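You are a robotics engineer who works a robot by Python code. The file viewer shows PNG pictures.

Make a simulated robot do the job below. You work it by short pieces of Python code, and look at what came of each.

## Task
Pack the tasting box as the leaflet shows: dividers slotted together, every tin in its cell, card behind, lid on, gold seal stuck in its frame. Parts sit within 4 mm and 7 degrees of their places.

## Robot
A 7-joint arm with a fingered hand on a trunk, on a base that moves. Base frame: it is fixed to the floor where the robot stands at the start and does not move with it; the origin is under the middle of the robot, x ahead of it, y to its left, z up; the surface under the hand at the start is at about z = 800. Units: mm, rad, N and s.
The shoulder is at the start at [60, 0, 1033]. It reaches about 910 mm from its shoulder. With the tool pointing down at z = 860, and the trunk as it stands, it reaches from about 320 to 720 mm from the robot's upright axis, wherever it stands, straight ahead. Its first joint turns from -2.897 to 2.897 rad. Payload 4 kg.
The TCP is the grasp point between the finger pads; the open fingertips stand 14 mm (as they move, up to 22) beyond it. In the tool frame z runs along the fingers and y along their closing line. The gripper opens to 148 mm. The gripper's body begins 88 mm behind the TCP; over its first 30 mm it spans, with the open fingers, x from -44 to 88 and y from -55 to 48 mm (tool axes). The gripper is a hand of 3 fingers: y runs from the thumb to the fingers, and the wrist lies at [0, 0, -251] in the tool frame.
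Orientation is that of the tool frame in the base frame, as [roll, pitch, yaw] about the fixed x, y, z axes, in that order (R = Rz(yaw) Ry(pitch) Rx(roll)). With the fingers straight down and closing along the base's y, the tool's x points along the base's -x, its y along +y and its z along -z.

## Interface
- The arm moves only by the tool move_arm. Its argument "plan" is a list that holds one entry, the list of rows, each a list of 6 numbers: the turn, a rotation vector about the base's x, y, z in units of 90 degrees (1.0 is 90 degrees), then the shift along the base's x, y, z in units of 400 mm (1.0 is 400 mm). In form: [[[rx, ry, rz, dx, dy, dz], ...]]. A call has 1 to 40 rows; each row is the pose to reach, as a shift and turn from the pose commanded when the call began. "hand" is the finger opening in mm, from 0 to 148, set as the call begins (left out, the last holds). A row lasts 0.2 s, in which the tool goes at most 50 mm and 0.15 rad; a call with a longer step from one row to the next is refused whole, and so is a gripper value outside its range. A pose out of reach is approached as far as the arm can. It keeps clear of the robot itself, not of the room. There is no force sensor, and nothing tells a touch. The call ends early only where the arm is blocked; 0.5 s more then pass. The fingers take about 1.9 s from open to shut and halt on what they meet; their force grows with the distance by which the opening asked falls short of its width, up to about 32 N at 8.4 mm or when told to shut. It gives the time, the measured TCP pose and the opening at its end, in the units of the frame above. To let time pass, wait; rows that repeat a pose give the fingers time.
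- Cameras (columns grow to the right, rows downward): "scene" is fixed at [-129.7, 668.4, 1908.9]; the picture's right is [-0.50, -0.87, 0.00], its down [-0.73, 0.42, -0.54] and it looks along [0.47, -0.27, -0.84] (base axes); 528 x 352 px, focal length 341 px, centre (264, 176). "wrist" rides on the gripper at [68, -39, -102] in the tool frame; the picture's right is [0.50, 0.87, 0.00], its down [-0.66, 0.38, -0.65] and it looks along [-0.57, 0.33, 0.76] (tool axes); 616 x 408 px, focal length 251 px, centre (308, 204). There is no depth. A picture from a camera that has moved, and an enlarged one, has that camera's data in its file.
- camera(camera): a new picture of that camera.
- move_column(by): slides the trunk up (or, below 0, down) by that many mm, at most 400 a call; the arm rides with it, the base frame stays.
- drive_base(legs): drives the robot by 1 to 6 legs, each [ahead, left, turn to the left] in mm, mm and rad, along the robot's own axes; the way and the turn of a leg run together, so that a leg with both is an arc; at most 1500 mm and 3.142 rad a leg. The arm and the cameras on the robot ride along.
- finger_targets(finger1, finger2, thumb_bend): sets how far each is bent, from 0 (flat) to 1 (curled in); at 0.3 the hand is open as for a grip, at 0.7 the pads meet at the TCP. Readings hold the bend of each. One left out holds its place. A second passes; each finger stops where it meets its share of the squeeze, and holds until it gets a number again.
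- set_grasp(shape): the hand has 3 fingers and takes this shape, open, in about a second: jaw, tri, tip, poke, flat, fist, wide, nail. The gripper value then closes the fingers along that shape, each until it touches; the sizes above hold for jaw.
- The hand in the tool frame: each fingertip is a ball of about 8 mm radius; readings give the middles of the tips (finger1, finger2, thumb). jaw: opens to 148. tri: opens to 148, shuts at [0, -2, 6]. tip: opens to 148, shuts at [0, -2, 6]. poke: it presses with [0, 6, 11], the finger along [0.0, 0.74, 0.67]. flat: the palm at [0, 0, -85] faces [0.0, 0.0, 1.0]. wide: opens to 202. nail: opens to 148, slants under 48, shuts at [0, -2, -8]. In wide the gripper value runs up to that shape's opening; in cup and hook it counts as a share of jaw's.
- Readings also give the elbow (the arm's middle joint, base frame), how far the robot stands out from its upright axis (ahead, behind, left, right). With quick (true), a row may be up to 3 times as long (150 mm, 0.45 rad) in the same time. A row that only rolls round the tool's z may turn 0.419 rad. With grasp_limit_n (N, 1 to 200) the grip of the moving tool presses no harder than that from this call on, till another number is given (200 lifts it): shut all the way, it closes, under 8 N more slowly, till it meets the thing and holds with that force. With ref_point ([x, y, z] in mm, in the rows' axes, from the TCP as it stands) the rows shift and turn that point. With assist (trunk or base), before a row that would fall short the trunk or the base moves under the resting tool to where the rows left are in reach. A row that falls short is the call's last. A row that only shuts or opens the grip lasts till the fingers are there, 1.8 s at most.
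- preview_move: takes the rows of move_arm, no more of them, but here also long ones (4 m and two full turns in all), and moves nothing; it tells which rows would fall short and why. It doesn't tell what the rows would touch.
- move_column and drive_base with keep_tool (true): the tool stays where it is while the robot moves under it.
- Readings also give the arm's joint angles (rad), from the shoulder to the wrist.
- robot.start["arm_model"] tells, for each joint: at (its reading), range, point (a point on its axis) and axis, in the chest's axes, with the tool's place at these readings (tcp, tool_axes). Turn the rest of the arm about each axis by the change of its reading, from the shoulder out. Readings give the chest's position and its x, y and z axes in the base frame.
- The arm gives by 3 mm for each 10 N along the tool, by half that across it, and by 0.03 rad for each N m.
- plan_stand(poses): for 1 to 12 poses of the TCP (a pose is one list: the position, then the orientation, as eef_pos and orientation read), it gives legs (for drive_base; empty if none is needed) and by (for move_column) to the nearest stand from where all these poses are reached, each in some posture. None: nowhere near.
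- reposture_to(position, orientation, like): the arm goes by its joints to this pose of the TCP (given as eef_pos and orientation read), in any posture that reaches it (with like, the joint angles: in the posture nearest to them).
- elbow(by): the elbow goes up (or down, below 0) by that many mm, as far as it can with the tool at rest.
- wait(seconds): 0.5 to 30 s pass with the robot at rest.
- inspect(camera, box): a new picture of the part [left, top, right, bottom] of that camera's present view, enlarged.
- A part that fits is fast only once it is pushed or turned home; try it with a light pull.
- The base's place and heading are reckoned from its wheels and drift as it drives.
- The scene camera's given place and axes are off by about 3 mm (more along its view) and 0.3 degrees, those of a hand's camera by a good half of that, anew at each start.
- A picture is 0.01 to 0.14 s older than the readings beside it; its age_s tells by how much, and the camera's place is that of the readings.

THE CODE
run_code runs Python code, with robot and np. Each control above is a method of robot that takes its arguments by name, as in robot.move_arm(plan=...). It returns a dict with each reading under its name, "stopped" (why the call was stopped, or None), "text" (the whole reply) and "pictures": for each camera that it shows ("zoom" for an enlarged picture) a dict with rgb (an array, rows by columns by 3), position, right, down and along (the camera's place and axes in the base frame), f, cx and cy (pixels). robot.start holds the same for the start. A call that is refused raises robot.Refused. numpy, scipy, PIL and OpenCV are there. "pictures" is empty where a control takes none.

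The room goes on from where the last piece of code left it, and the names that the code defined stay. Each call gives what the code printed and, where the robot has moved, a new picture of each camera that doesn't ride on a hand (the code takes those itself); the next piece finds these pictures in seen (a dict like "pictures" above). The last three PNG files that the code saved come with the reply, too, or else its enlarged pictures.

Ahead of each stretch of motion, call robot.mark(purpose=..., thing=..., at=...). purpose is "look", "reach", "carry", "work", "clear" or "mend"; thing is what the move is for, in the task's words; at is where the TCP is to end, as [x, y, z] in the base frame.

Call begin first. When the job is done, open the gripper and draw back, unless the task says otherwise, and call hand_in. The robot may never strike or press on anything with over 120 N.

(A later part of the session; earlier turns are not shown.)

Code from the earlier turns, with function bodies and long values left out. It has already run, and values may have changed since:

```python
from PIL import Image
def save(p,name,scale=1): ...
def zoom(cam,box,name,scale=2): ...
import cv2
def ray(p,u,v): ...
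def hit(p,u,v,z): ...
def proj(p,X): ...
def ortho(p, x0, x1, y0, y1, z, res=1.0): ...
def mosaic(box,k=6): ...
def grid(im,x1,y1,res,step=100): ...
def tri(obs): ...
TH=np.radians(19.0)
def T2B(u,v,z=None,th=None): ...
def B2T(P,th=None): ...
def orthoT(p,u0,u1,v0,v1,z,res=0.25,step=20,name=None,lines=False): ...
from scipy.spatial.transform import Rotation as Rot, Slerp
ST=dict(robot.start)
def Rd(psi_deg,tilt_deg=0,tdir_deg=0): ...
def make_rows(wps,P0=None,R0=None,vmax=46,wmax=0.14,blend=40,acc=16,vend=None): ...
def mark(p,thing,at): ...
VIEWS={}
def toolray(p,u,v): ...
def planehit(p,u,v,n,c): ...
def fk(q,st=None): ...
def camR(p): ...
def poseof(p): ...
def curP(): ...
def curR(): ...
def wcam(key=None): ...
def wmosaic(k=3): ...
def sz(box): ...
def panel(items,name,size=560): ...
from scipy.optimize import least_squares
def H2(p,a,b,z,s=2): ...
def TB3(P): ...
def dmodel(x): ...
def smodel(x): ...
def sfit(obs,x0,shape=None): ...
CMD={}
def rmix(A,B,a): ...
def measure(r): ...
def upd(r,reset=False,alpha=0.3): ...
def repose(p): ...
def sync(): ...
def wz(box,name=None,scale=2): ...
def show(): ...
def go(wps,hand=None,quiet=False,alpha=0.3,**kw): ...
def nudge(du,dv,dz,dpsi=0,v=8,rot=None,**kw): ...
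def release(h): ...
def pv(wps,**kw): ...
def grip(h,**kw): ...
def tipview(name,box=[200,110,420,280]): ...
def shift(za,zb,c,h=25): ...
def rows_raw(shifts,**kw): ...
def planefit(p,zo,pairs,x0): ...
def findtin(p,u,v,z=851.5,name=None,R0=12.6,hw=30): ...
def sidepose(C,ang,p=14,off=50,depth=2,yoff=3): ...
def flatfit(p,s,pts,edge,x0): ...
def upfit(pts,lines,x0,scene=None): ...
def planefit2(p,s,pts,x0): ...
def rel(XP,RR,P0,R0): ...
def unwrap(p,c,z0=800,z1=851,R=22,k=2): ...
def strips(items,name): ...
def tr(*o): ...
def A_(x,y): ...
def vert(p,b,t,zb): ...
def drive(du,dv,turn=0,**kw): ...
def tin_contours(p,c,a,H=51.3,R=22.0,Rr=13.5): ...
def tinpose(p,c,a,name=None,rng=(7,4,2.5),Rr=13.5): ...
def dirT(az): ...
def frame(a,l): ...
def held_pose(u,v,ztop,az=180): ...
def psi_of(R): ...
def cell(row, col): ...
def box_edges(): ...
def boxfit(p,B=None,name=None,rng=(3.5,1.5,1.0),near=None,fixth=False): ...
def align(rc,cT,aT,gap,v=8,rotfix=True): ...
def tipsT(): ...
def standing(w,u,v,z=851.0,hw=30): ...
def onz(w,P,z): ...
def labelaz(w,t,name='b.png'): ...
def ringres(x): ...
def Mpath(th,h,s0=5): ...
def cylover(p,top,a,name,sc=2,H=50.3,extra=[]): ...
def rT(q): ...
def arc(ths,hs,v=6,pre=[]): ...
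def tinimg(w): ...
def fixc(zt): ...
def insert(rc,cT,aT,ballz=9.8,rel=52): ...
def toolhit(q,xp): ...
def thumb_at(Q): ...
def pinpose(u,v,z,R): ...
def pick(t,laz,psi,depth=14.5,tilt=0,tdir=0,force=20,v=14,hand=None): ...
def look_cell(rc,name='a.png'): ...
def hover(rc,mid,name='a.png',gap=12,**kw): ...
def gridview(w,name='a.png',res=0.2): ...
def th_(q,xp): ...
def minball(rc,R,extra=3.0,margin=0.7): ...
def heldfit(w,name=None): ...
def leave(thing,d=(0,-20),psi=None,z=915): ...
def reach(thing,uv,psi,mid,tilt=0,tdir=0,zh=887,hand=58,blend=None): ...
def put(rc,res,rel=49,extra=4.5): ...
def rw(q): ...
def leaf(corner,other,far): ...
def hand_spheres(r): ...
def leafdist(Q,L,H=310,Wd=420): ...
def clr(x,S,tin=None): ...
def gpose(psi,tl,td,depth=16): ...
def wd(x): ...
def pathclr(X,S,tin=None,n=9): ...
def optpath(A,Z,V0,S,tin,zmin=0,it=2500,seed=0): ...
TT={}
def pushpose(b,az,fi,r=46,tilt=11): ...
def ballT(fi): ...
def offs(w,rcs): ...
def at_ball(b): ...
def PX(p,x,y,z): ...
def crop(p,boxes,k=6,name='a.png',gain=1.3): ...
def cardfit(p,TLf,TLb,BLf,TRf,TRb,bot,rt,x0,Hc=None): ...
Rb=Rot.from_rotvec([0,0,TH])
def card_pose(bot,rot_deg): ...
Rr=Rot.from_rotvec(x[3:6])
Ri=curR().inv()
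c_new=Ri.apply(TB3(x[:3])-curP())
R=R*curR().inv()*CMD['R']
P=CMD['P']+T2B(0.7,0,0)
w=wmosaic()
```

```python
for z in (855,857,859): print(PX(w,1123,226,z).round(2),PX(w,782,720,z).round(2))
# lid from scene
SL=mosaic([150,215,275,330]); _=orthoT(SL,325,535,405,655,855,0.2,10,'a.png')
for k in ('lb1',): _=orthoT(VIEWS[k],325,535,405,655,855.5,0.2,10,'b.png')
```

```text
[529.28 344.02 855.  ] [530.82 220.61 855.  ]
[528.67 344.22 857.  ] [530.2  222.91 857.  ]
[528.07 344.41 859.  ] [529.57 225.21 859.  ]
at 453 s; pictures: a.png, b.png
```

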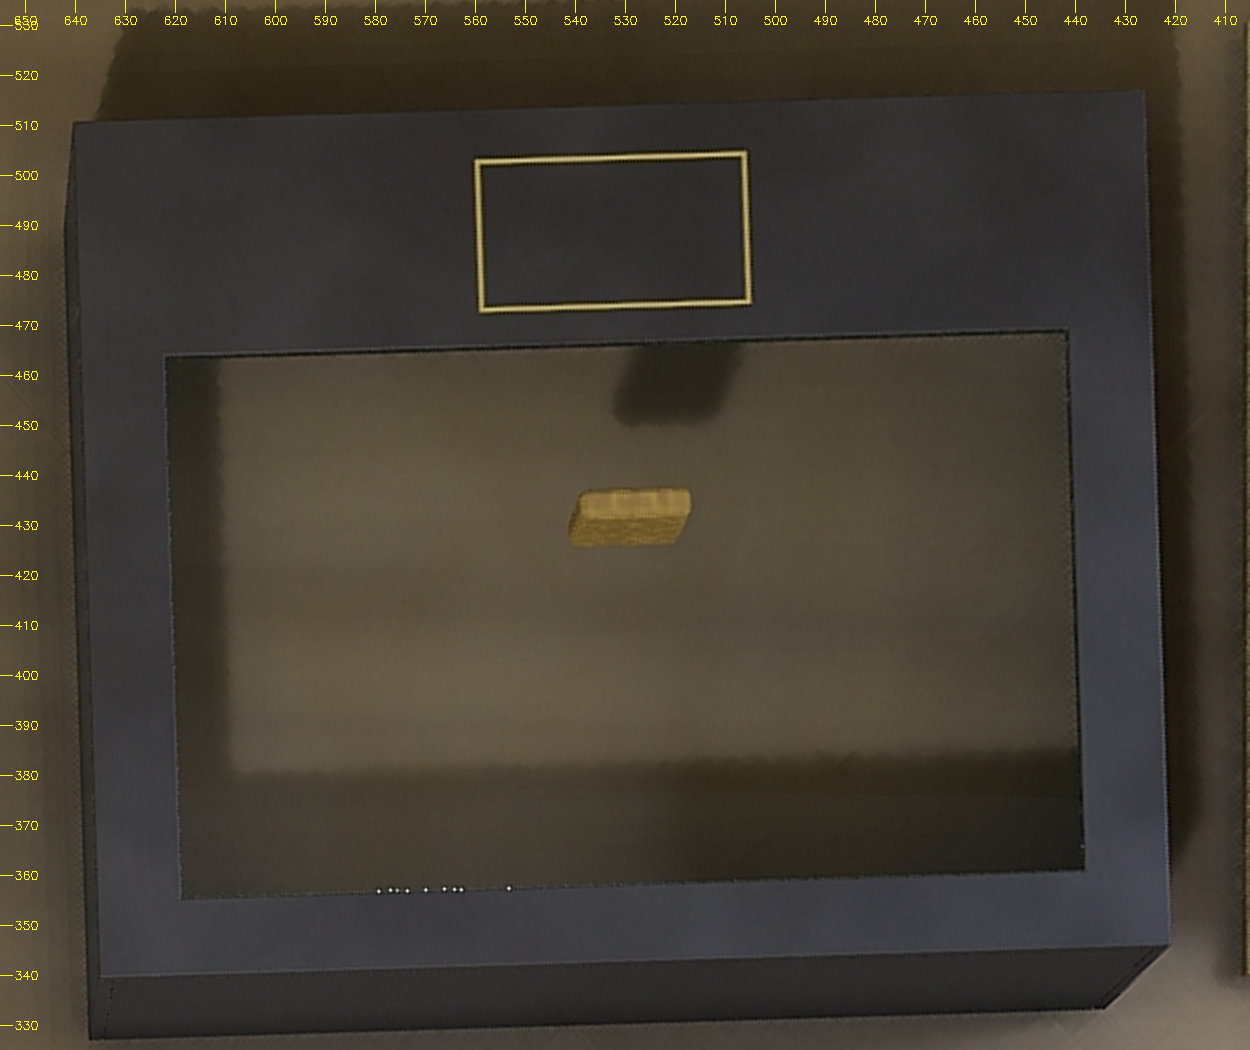

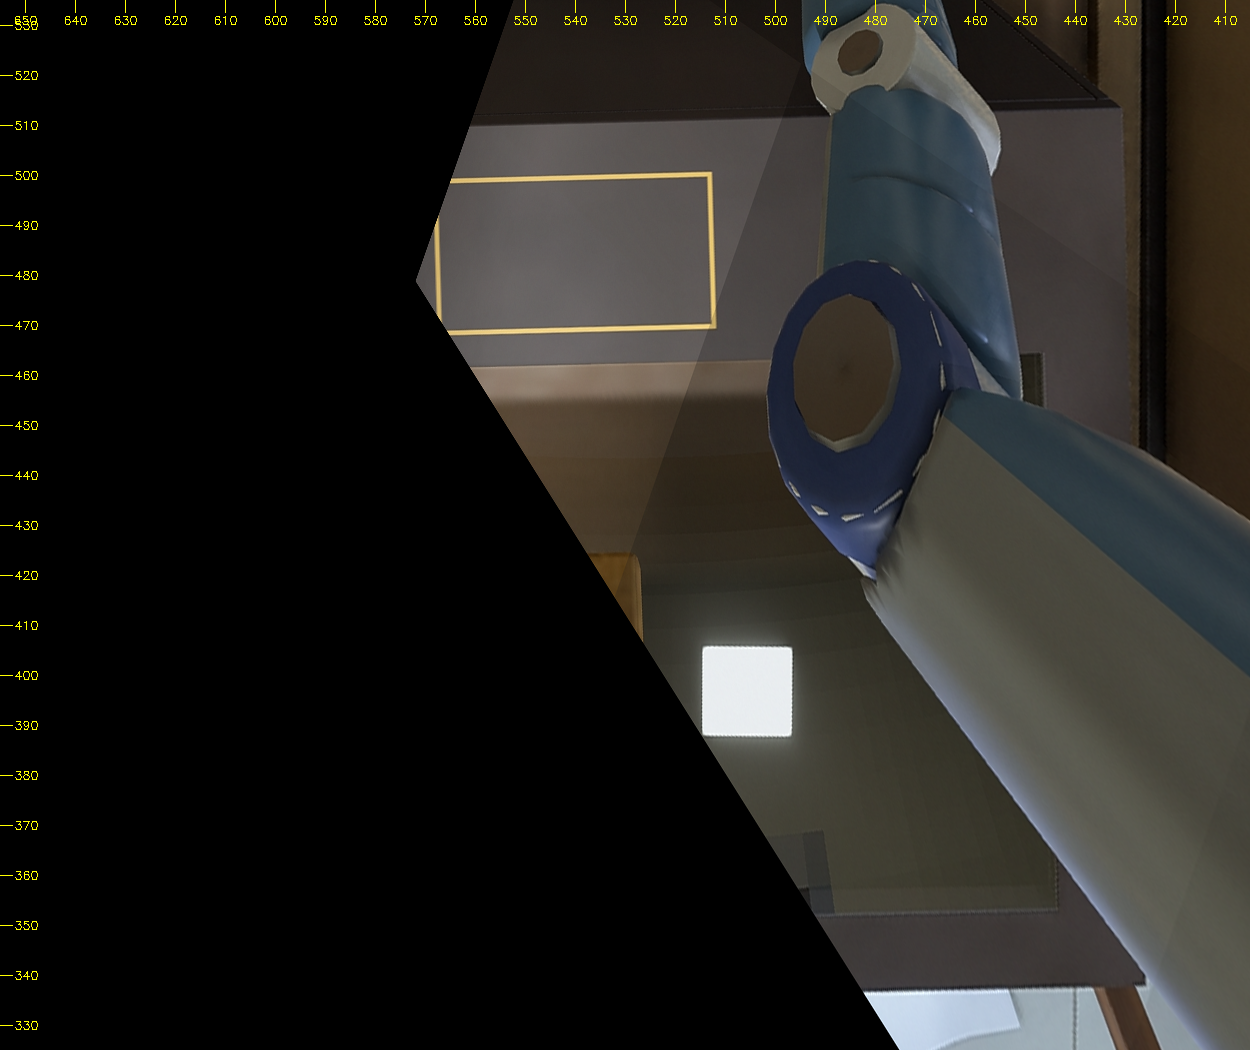

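```python
go([(CMD['P']+[0,0,22],None,16)],vend=16,quiet=True)
mark('reach','lid',T2B(432.3,541.3,872))
wps=[(T2B(515,320,918),None,34),(T2B(440,520,920),Rd(1.7),44),(T2B(432.3,541.3,896),Rd(1.7),16)]
r=pv(wps+[(T2B(432.3,541.3,872),None,10)],blend=[30,20,1])
go(wps,hand=30,blend=[30,20])
w=wmosaic(); VIEWS['l1']=w; save(w,'a.png',1); print(ST['fingertips'])
SB3=mosaic([230,180,300,245]); _=orthoT(SB3,345,555,150,395,858,0.2,10,'b.png')
for r_ in range(3):
    print([ (findtin(SB3,*TT[r_,c_],858,hw=24)[:2]-[448+(1-r_)*50.5,273+(1.5-c_)*50.5]).round(1).tolist() for c_ in range(4)])
```

```text
13 rows; every row is in reach
fingertips at the last pose, as now bent (base frame): [[234.0, 664.0, 866.0], [243.0, 644.0, 866.0], [220.0, 647.0, 866.0]]
t 456.5 T [431.5 541.  896.5] err [-1.  -0.4  0.6] psi 1.70 zaxisT [-0.0031 -0.006  -1.    ] open 30.6 q [-0.351, 0.6, 0.777, 1.751, -0.492, 1.0, 0.949] stop None
[[20.4, 10.8, 5.7], [-19.9, 12.3, 6.1], [-0.1, -22.5, 6.7]]
[[10.5, 8.8], [-8.2, -4.7], [-11.4, 9.4], [14.4, 12.5]]
[[-0.4, 0.9], [-1.1, -1.1], [10.5, -12.9], [5.8, 8.4]]
[[-1.1, -1.2], [0.1, -1.2], [-1.2, 0.1], [-0.7, -0.4]]
at 456 s; pictures: scene, a.png, b.png
```

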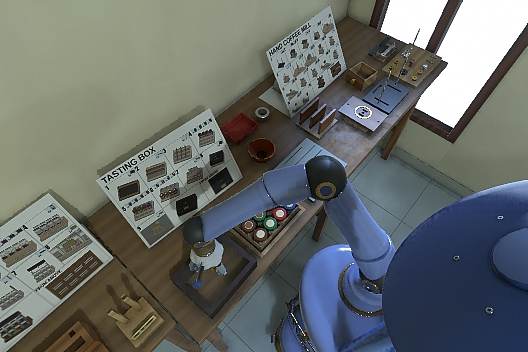

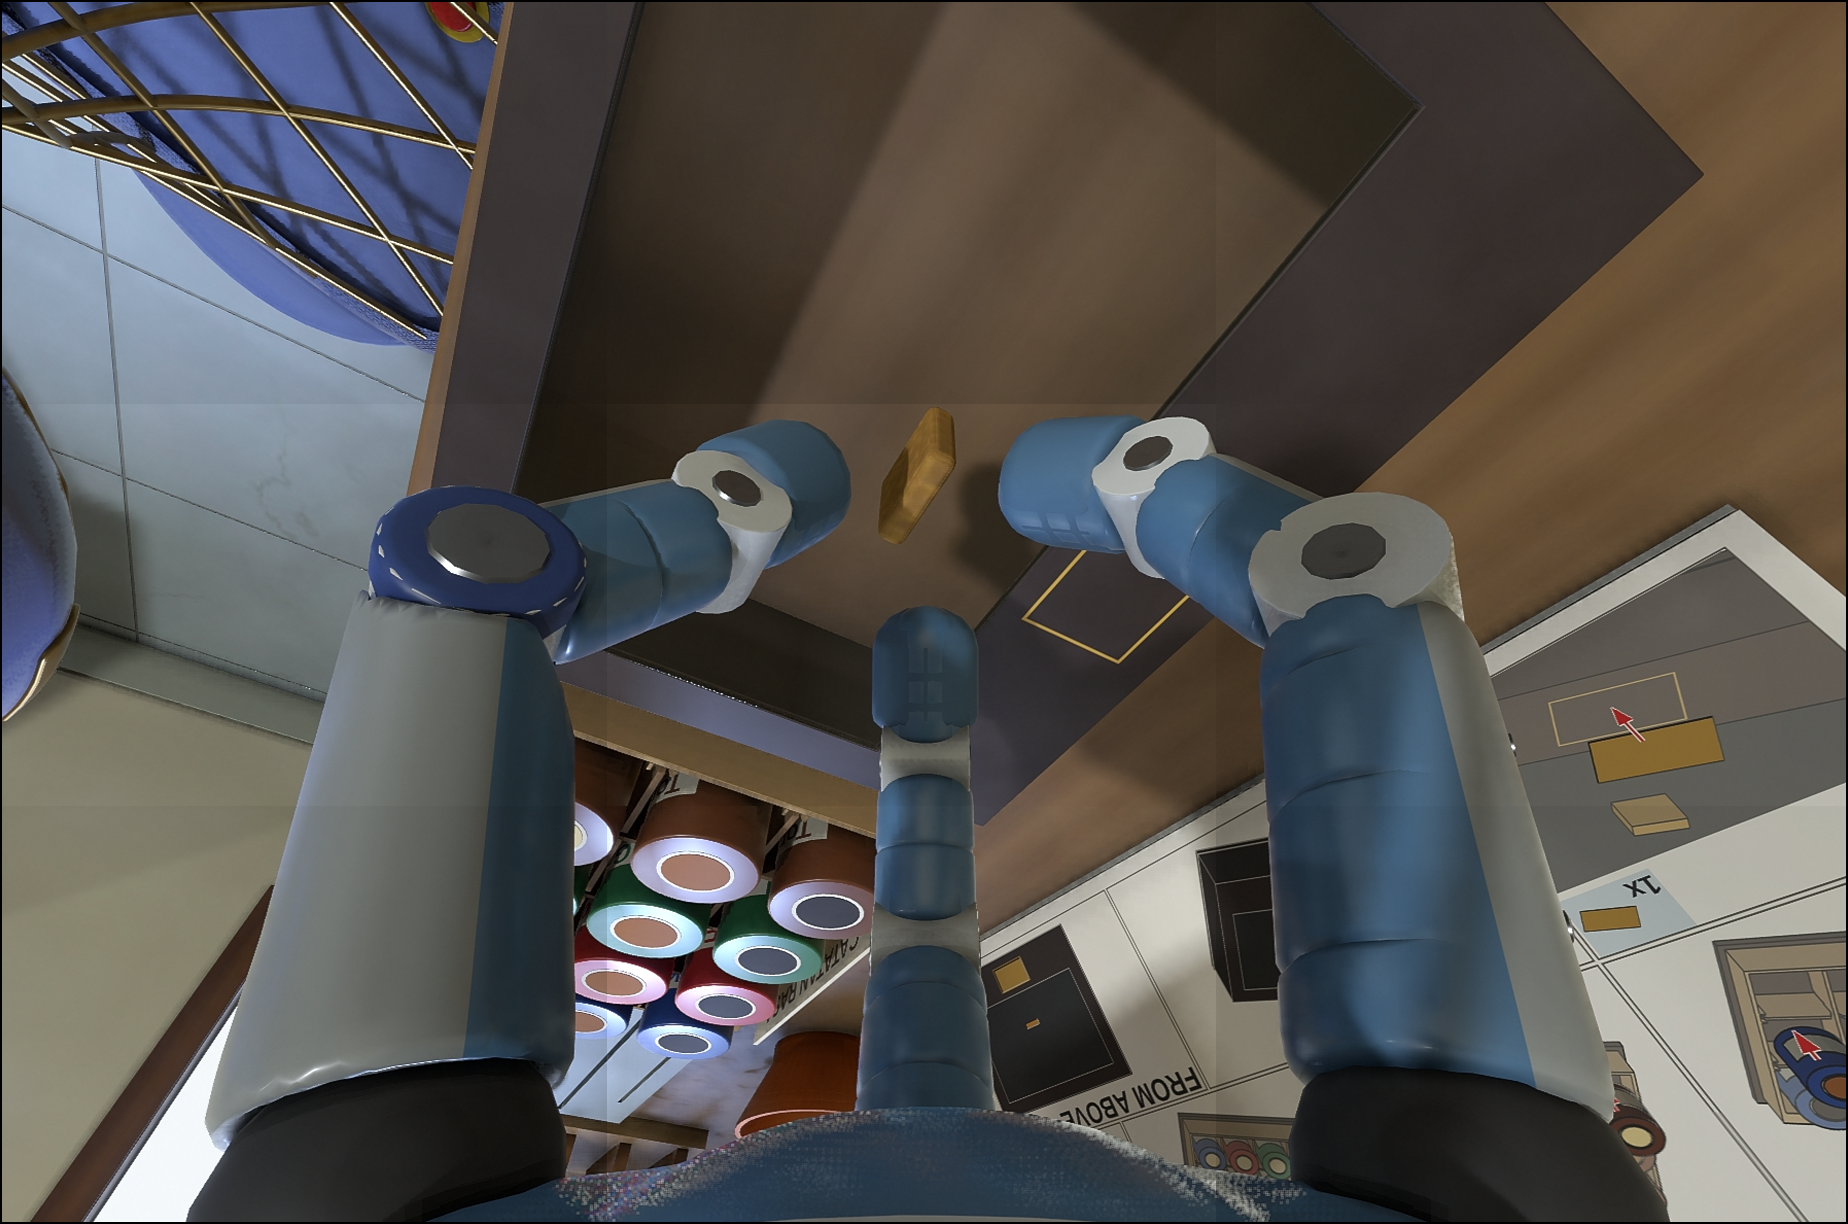

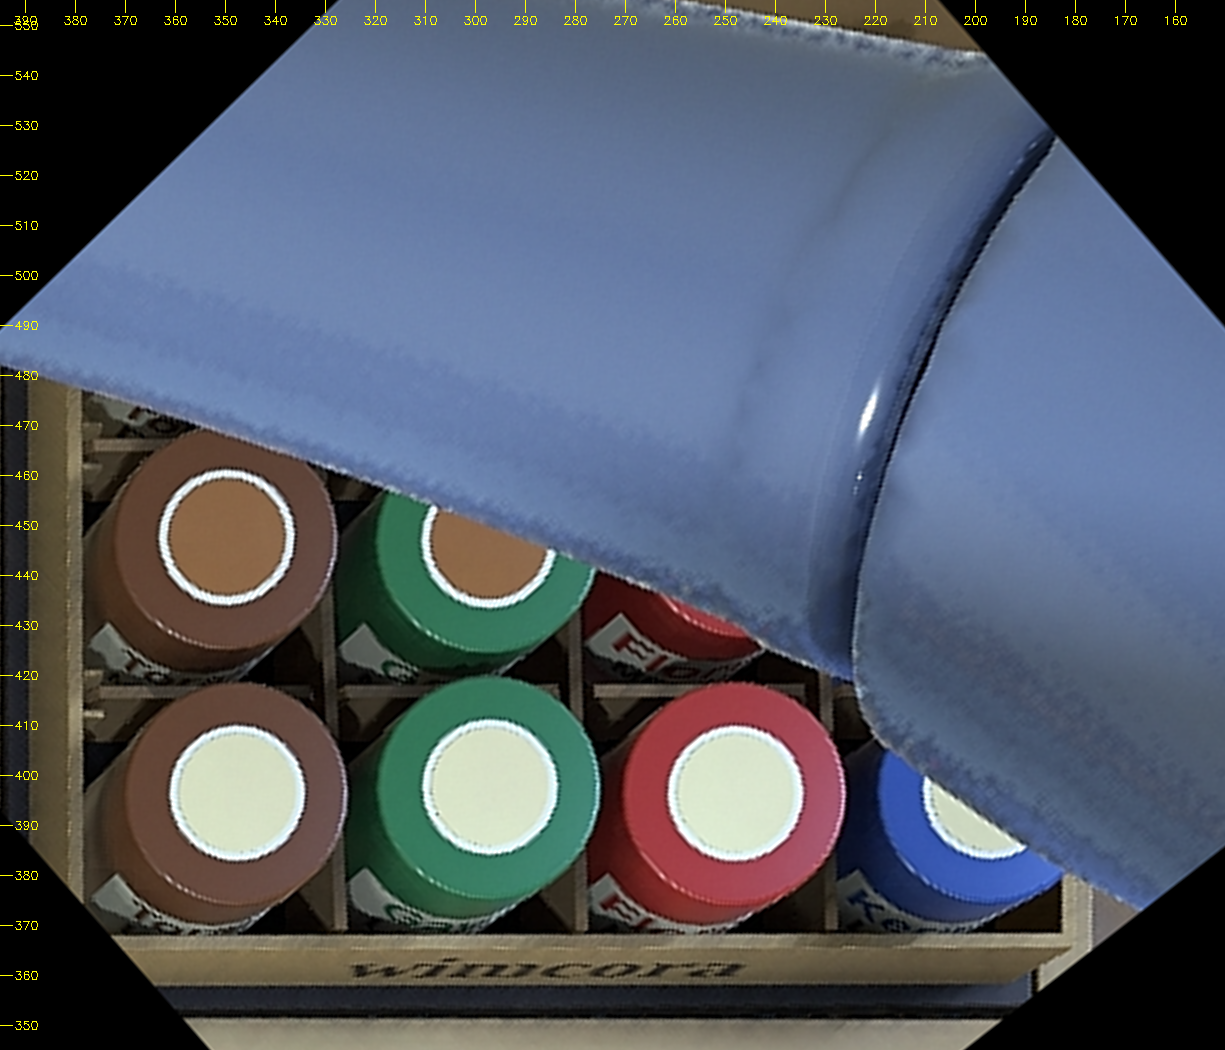

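```python
for z in (854,855,856,857):
    a,b=PX(w,1703,174,z),PX(w,984,825,z); print(z,a.round(1),b.round(1),np.linalg.norm(a-b).round(1),PX(w,1424,105,z).round(1),PX(w,1022,620,z).round(1),PX(w,1119,662,z).round(1))
A=orthoT(w,405,455,515,570,855.5,0.08,5,'a.png'); A=orthoT(w,405,455,515,570,873.5,0.08,5,'b.png')
```

```text
854 [515.6 653.4 854. ] [522.4 431.3 854. ] 222.2 [467.2 635.  854. ] [478.2 512.4 854. ] [509.4 514.  854. ]
855 [514.7 653.1 855. ] [521.4 432.5 855. ] 220.7 [466.6 634.8 855. ] [477.6 513.1 855. ] [508.6 514.6 855. ]
856 [513.8 652.8 856. ] [520.5 433.8 856. ] 219.1 [466.1 634.6 856. ] [477.  513.7 856. ] [507.7 515.3 856. ]
857 [513.  652.5 857. ] [519.6 435.  857. ] 217.6 [465.6 634.4 857. ] [476.4 514.4 857. ] [506.9 515.9 857. ]
at 456 s; pictures: a.png, b.png
```

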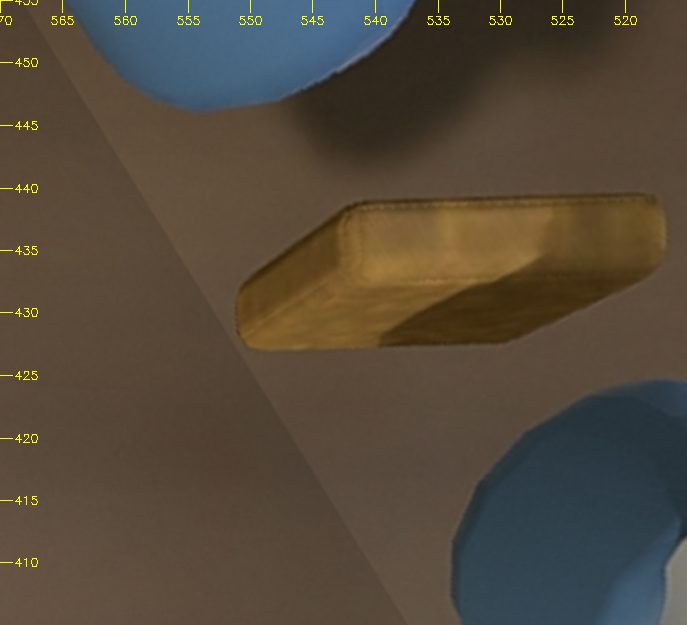

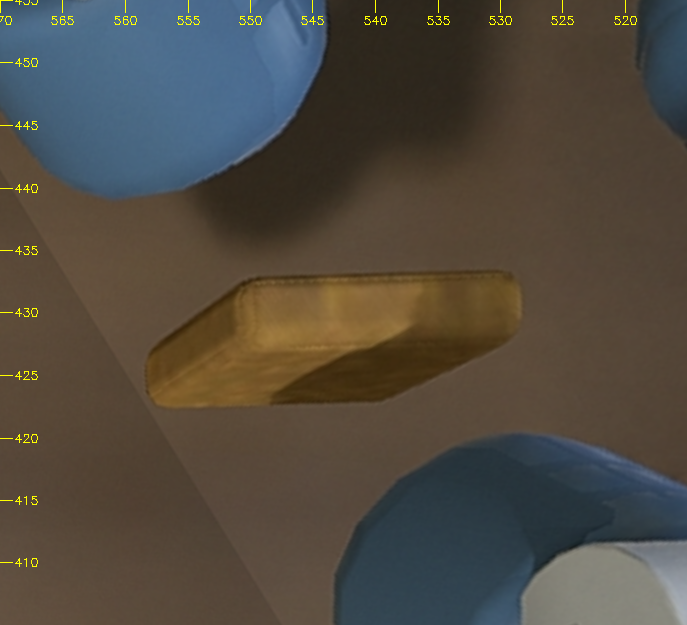

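```python
P=CMD['P']+(T2B(432.8,540.4,874)-curP())
go([(P,Rd(1.75),8)]); grip(0,grasp_limit_n=20)
w=wmosaic(); VIEWS['l2']=w; save(w,'a.png',1)
```

```text
t 457.4 T [433.7 540.4 873.5] err [ 0.5 -0.2 -0.2] psi 1.67 zaxisT [ 0.002   0.0006 -1.    ] open 30.6 q [-0.365, 0.632, 0.749, 1.772, -0.52, 0.942, 0.963] stop None
opening 9.5 tips [[6.6, 5.1, 3.6], [-4.5, 5.3, 4.4], [0.2, -10.6, 5.1]] stop None
at 460 s; pictures: scene, a.png
```

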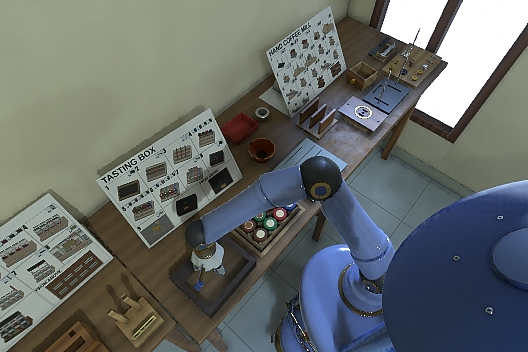

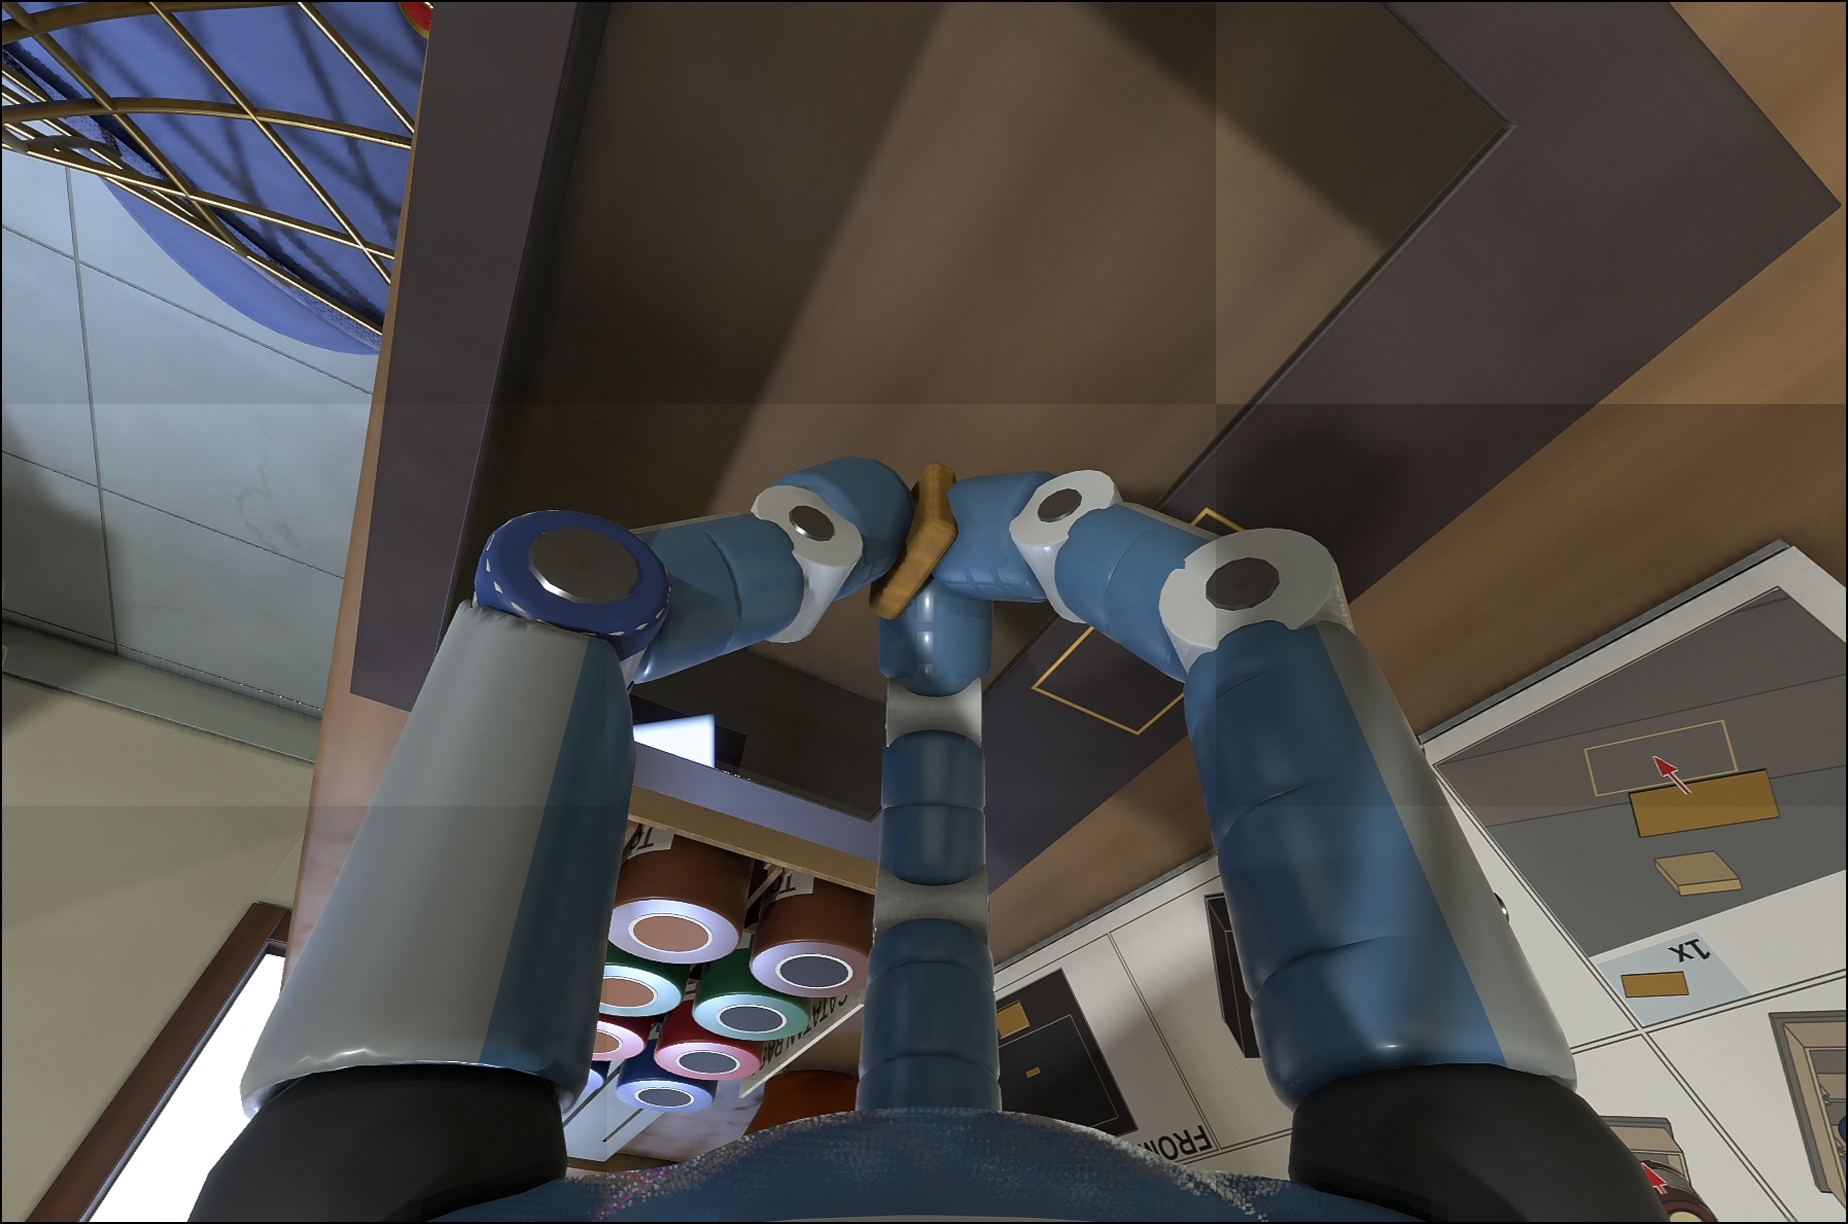

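```python
_=orthoT(VIEWS['l1'],325,535,415,665,859.5,0.2,10,'a.png'); _=orthoT(VIEWS['l2'],325,535,415,665,859.5,0.2,10,'b.png'); _=orthoT(SL,325,535,405,655,859,0.2,10,'c.png')
```

```text
at 460 s; pictures: a.png, b.png, c.png
```

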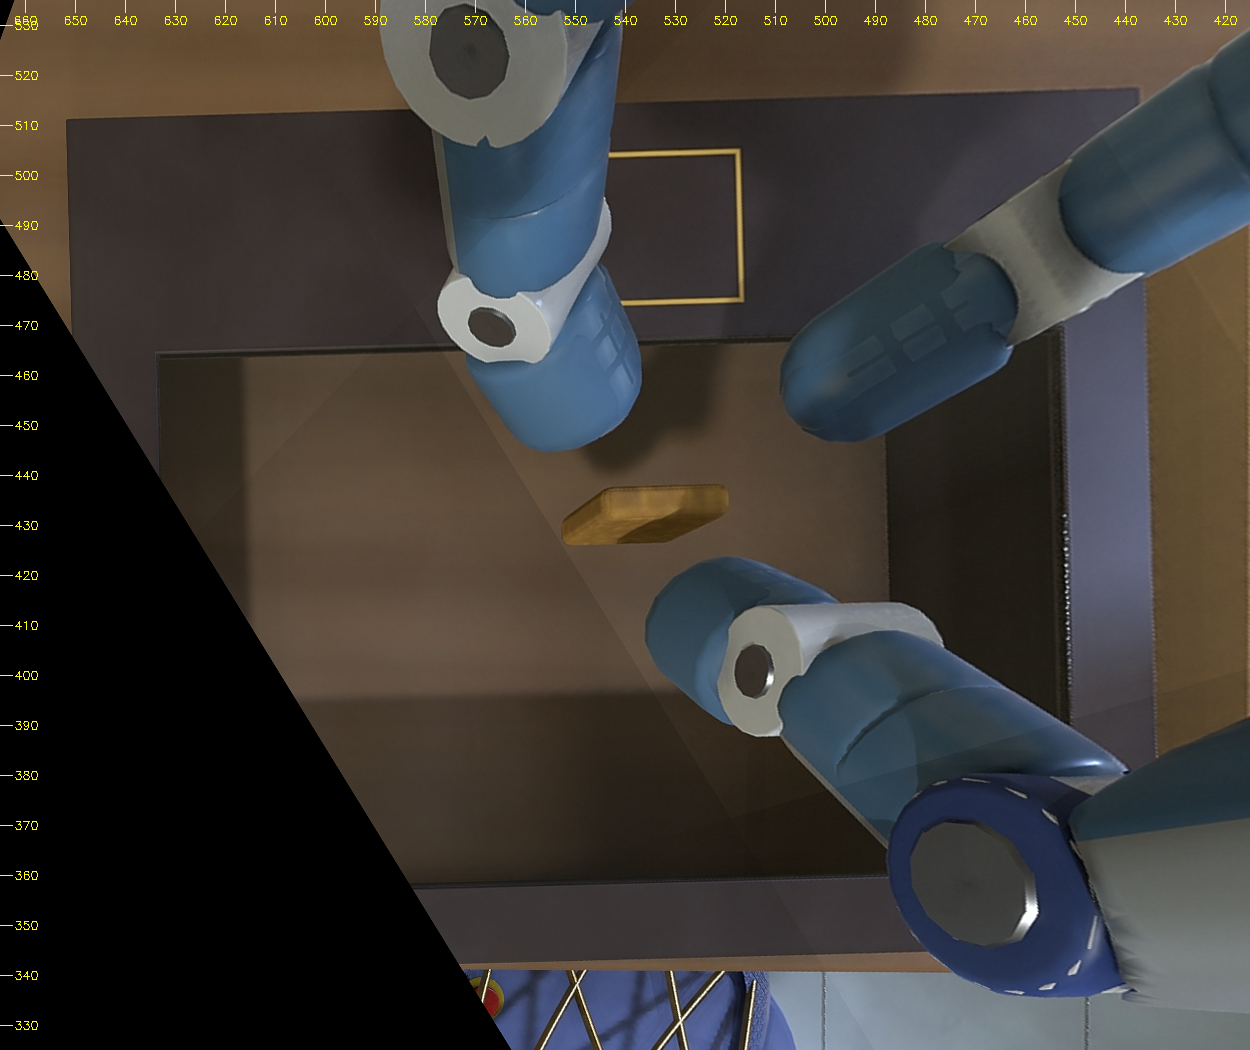

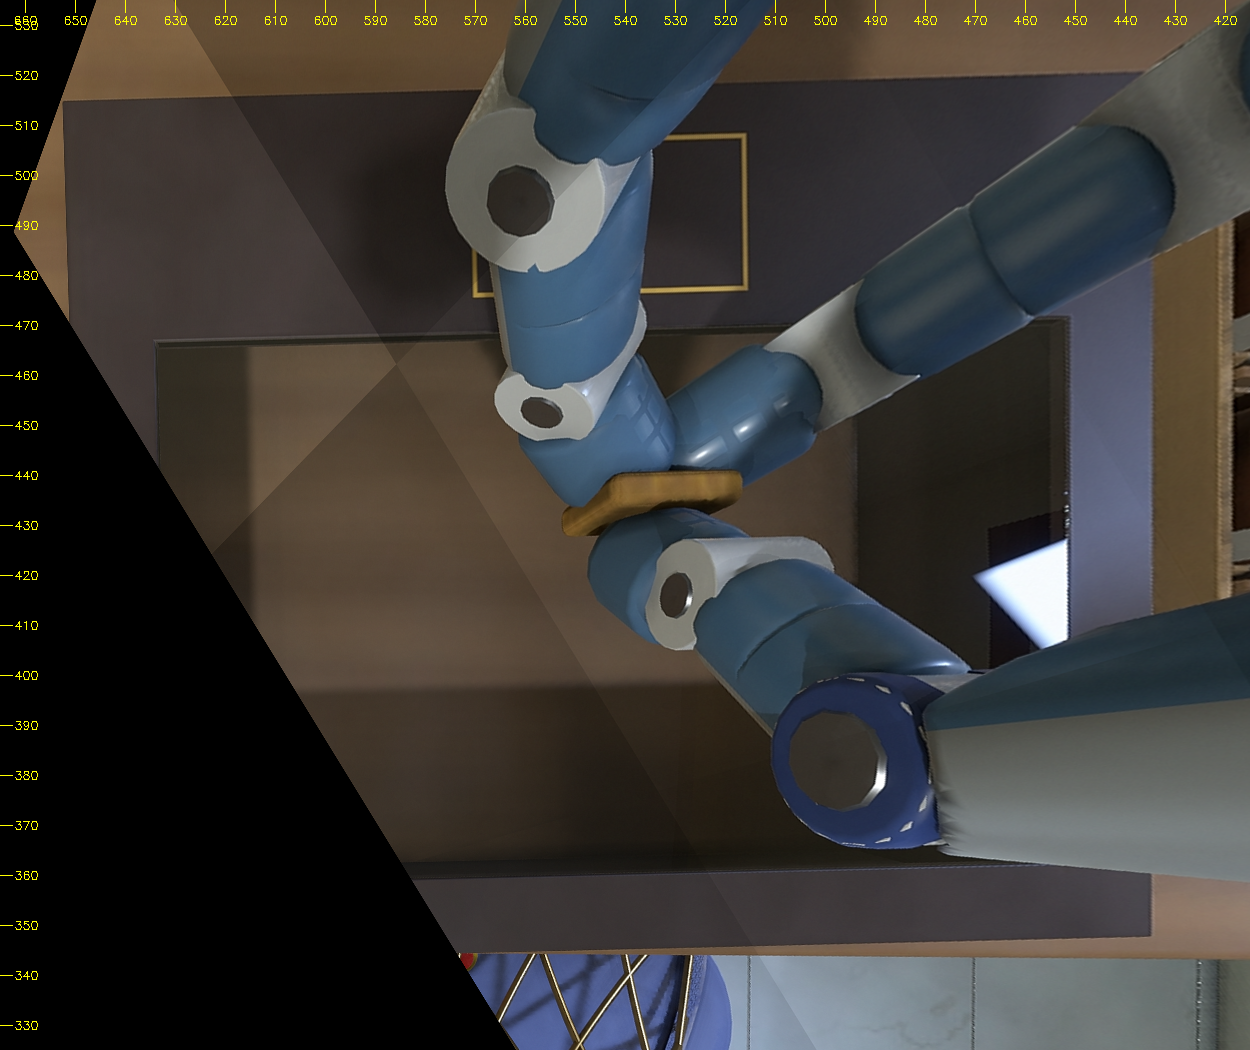

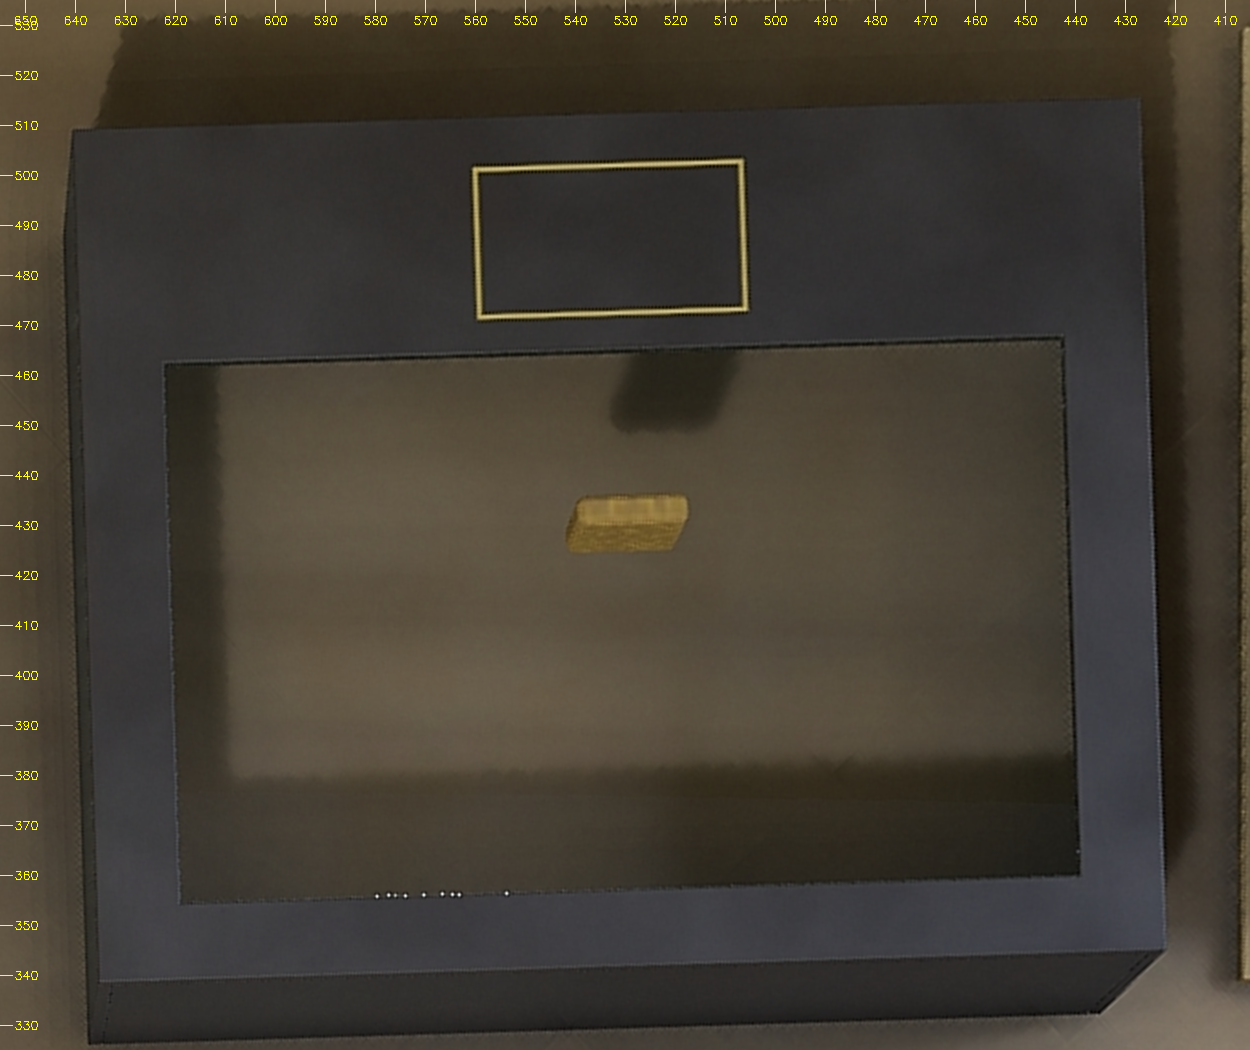

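```python
def seg(a,b,kind,step=3):
    a,b=np.array(a,float),np.array(b,float); n=int(np.linalg.norm(b-a)/step); d=(b-a)/np.linalg.norm(b-a)
    return [(*(a+(b-a)*t),*d,kind) for t in np.linspace(0.03,0.97,n)]
LX,LY=85.2,106.75
def rect(x0,x1,y,kind,step): return seg((x0,-y),(x1,-y),kind,step)+seg((x1,-y),(x1,y),kind,step)+seg((x1,y),(x0,y),kind,step)+seg((x0,y),(x0,-y),kind,step)
LM=np.array(rect(-LX,LX,LY,0,3)+rect(45.4,75.0,26.63,1,2))
def handmask(p):
    im=np.asarray(p['rgb']); m=np.zeros(im.shape[:2],np.uint8)
    return m
def lidfit(p,C,R,rng=(10,4,2.5),name=None,mask=None,quiet=False):
    im=cv2.GaussianBlur(np.asarray(p['rgb']).astype(np.float32),(0,0),0.7); Hh,Ww=im.shape[:2]
    M=np.c_[LM[:,:2],np.zeros(len(LM))]; D=np.c_[LM[:,2:4],np.zeros(len(LM))]; kind=LM[:,4]
    x=np.zeros(6)
    def W(x,Q): return (Rot.from_rotvec(TB3(x[3:]))*R).apply(Q)+C+TB3(x[:3])
    for rg in rng:
        U=proj(p,W(x,M)); T=proj(p,W(x,M+D))-U; T/=np.linalg.norm(T,axis=1)[:,None]; N=np.c_[T[:,1],-T[:,0]]
        s=np.arange(-rg,rg+.01,0.1)
        def smp(o):
            Q=(U[:,None]+(s[None,:,None]+o)*N[:,None]-0.5).astype(np.float32); return cv2.remap(im,Q[...,0],Q[...,1],cv2.INTER_LINEAR,borderMode=cv2.BORDER_REPLICATE)
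        G=np.linalg.norm(smp(0.8)-smp(-0.8),axis=-1)
        gold=lambda a:a[...,0]+a[...,1]-2*a[...,2]*0.5
        G1=gold(smp(0))+0.7*(gold(smp(1))+gold(smp(-1)))-1.2*(gold(smp(5))+gold(smp(-5)))
        G=np.where(kind[:,None]==1,G1*0.3,G); j=G.argmax(1); g=G.max(1)
        ok=(g>7)&(j>0)&(j<len(s)-1)&(U[:,0]>8)&(U[:,0]<Ww-8)&(U[:,1]>8)&(U[:,1]<Hh-8)
        if mask is not None: ok&=mask[np.clip(U[:,1].astype(int),0,Hh-1),np.clip(U[:,0].astype(int),0,Ww-1)]==0
        E=(U+s[j][:,None]*N)[ok]; Mo,Do=M[ok],D[ok]
        def f(y):
            U=proj(p,W(y,Mo)); T=proj(p,W(y,Mo+Do))-U; T/=np.linalg.norm(T,axis=1)[:,None]; return (U-E)[:,0]*T[:,1]-(U-E)[:,1]*T[:,0]
        r=least_squares(f,x,loss='cauchy',f_scale=0.7,x_scale=[1,1,1,.01,.01,.01]); x=r.x
    C2,R2=C+TB3(x[:3]),Rot.from_rotvec(TB3(x[3:]))*R
    if name:
        o=np.asarray(p['rgb']).astype(np.uint8).copy()
        for q,e in zip(E,r.fun): cv2.circle(o,tuple((q-0.5).round().astype(int)),2,(0,255,0) if abs(e)<1 else (255,0,0),-1)
        Image.fromarray(o).save(name)
    n=B2T(R2.apply([0,0,1.])); ex=B2T(R2.apply([1.,0,0]))
    if not quiet: print('lid top',B2T(C2).round(2),'normal(deg u,v)',np.degrees(n[:2]).round(2),'yaw',np.degrees(np.arctan2(ex[1],ex[0])).round(2),'n',ok.sum(),'inl',(abs(r.fun)<1).sum(),'res',np.median(abs(r.fun)).round(2))
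    return C2,R2
HM=np.zeros((1224,1848),np.uint8)
for poly in ([(235,1224),(235,1080),(450,600),(470,520),(560,500),(750,480),(850,450),(1100,462),(1250,520),(1345,560),(1360,640),(1590,1080),(1680,1224),(1240,1224),(1235,950),(1180,690),(1080,630),(1000,610),(1005,1224),(855,1224),(872,620),(800,650),(640,690),(590,1224)],):
    cv2.fillPoly(HM,[np.array(poly)],1)
HM=cv2.dilate(HM,np.ones((9,9),np.uint8))
R0=Rot.from_rotvec([0,0,TH+np.radians(1.72)])
L1=lidfit(VIEWS['l1'],T2B(429,542,859.5),R0,name='a.png')
L2=lidfit(VIEWS['l2'],T2B(431,542,859),R0,rng=(14,6,2.5),mask=HM)
mark('carry','lid',T2B(452,284,878))
go([(CMD['P']+[0,0,14],None,5)],acc=5,alpha=0); print(ST['fingertips'])
w=wmosaic(); VIEWS['l3']=w
L3=lidfit(w,L2[0]+[0,0,14],L2[1],rng=(20,8,2.5),mask=HM,name='b.png')
```

```text
lid top [428.42 542.58 860.19] normal(deg u,v) [-0.09  0.09] yaw 1.59 n 185 inl 174 res 0.12
lid top [429.98 542.81 860.37] normal(deg u,v) [-1.05  0.08] yaw 1.44 n 163 inl 163 res 0.13
t 461.0 T [433.4 540.  888.4] err [ 0.  -0.8  1. ] psi 1.66 zaxisT [ 0.0046  0.0022 -1.    ] open 9.5 q [-0.353, 0.606, 0.764, 1.761, -0.497, 0.972, 0.946] stop None
[[6.6, 5.1, 3.6], [-4.5, 5.3, 4.4], [0.2, -10.6, 5.1]]
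lid top [429.85 542.42 875.24] normal(deg u,v) [-1.96 -0.11] yaw 1.38 n 163 inl 161 res 0.11
at 461 s; pictures: scene, a.png, b.png
```

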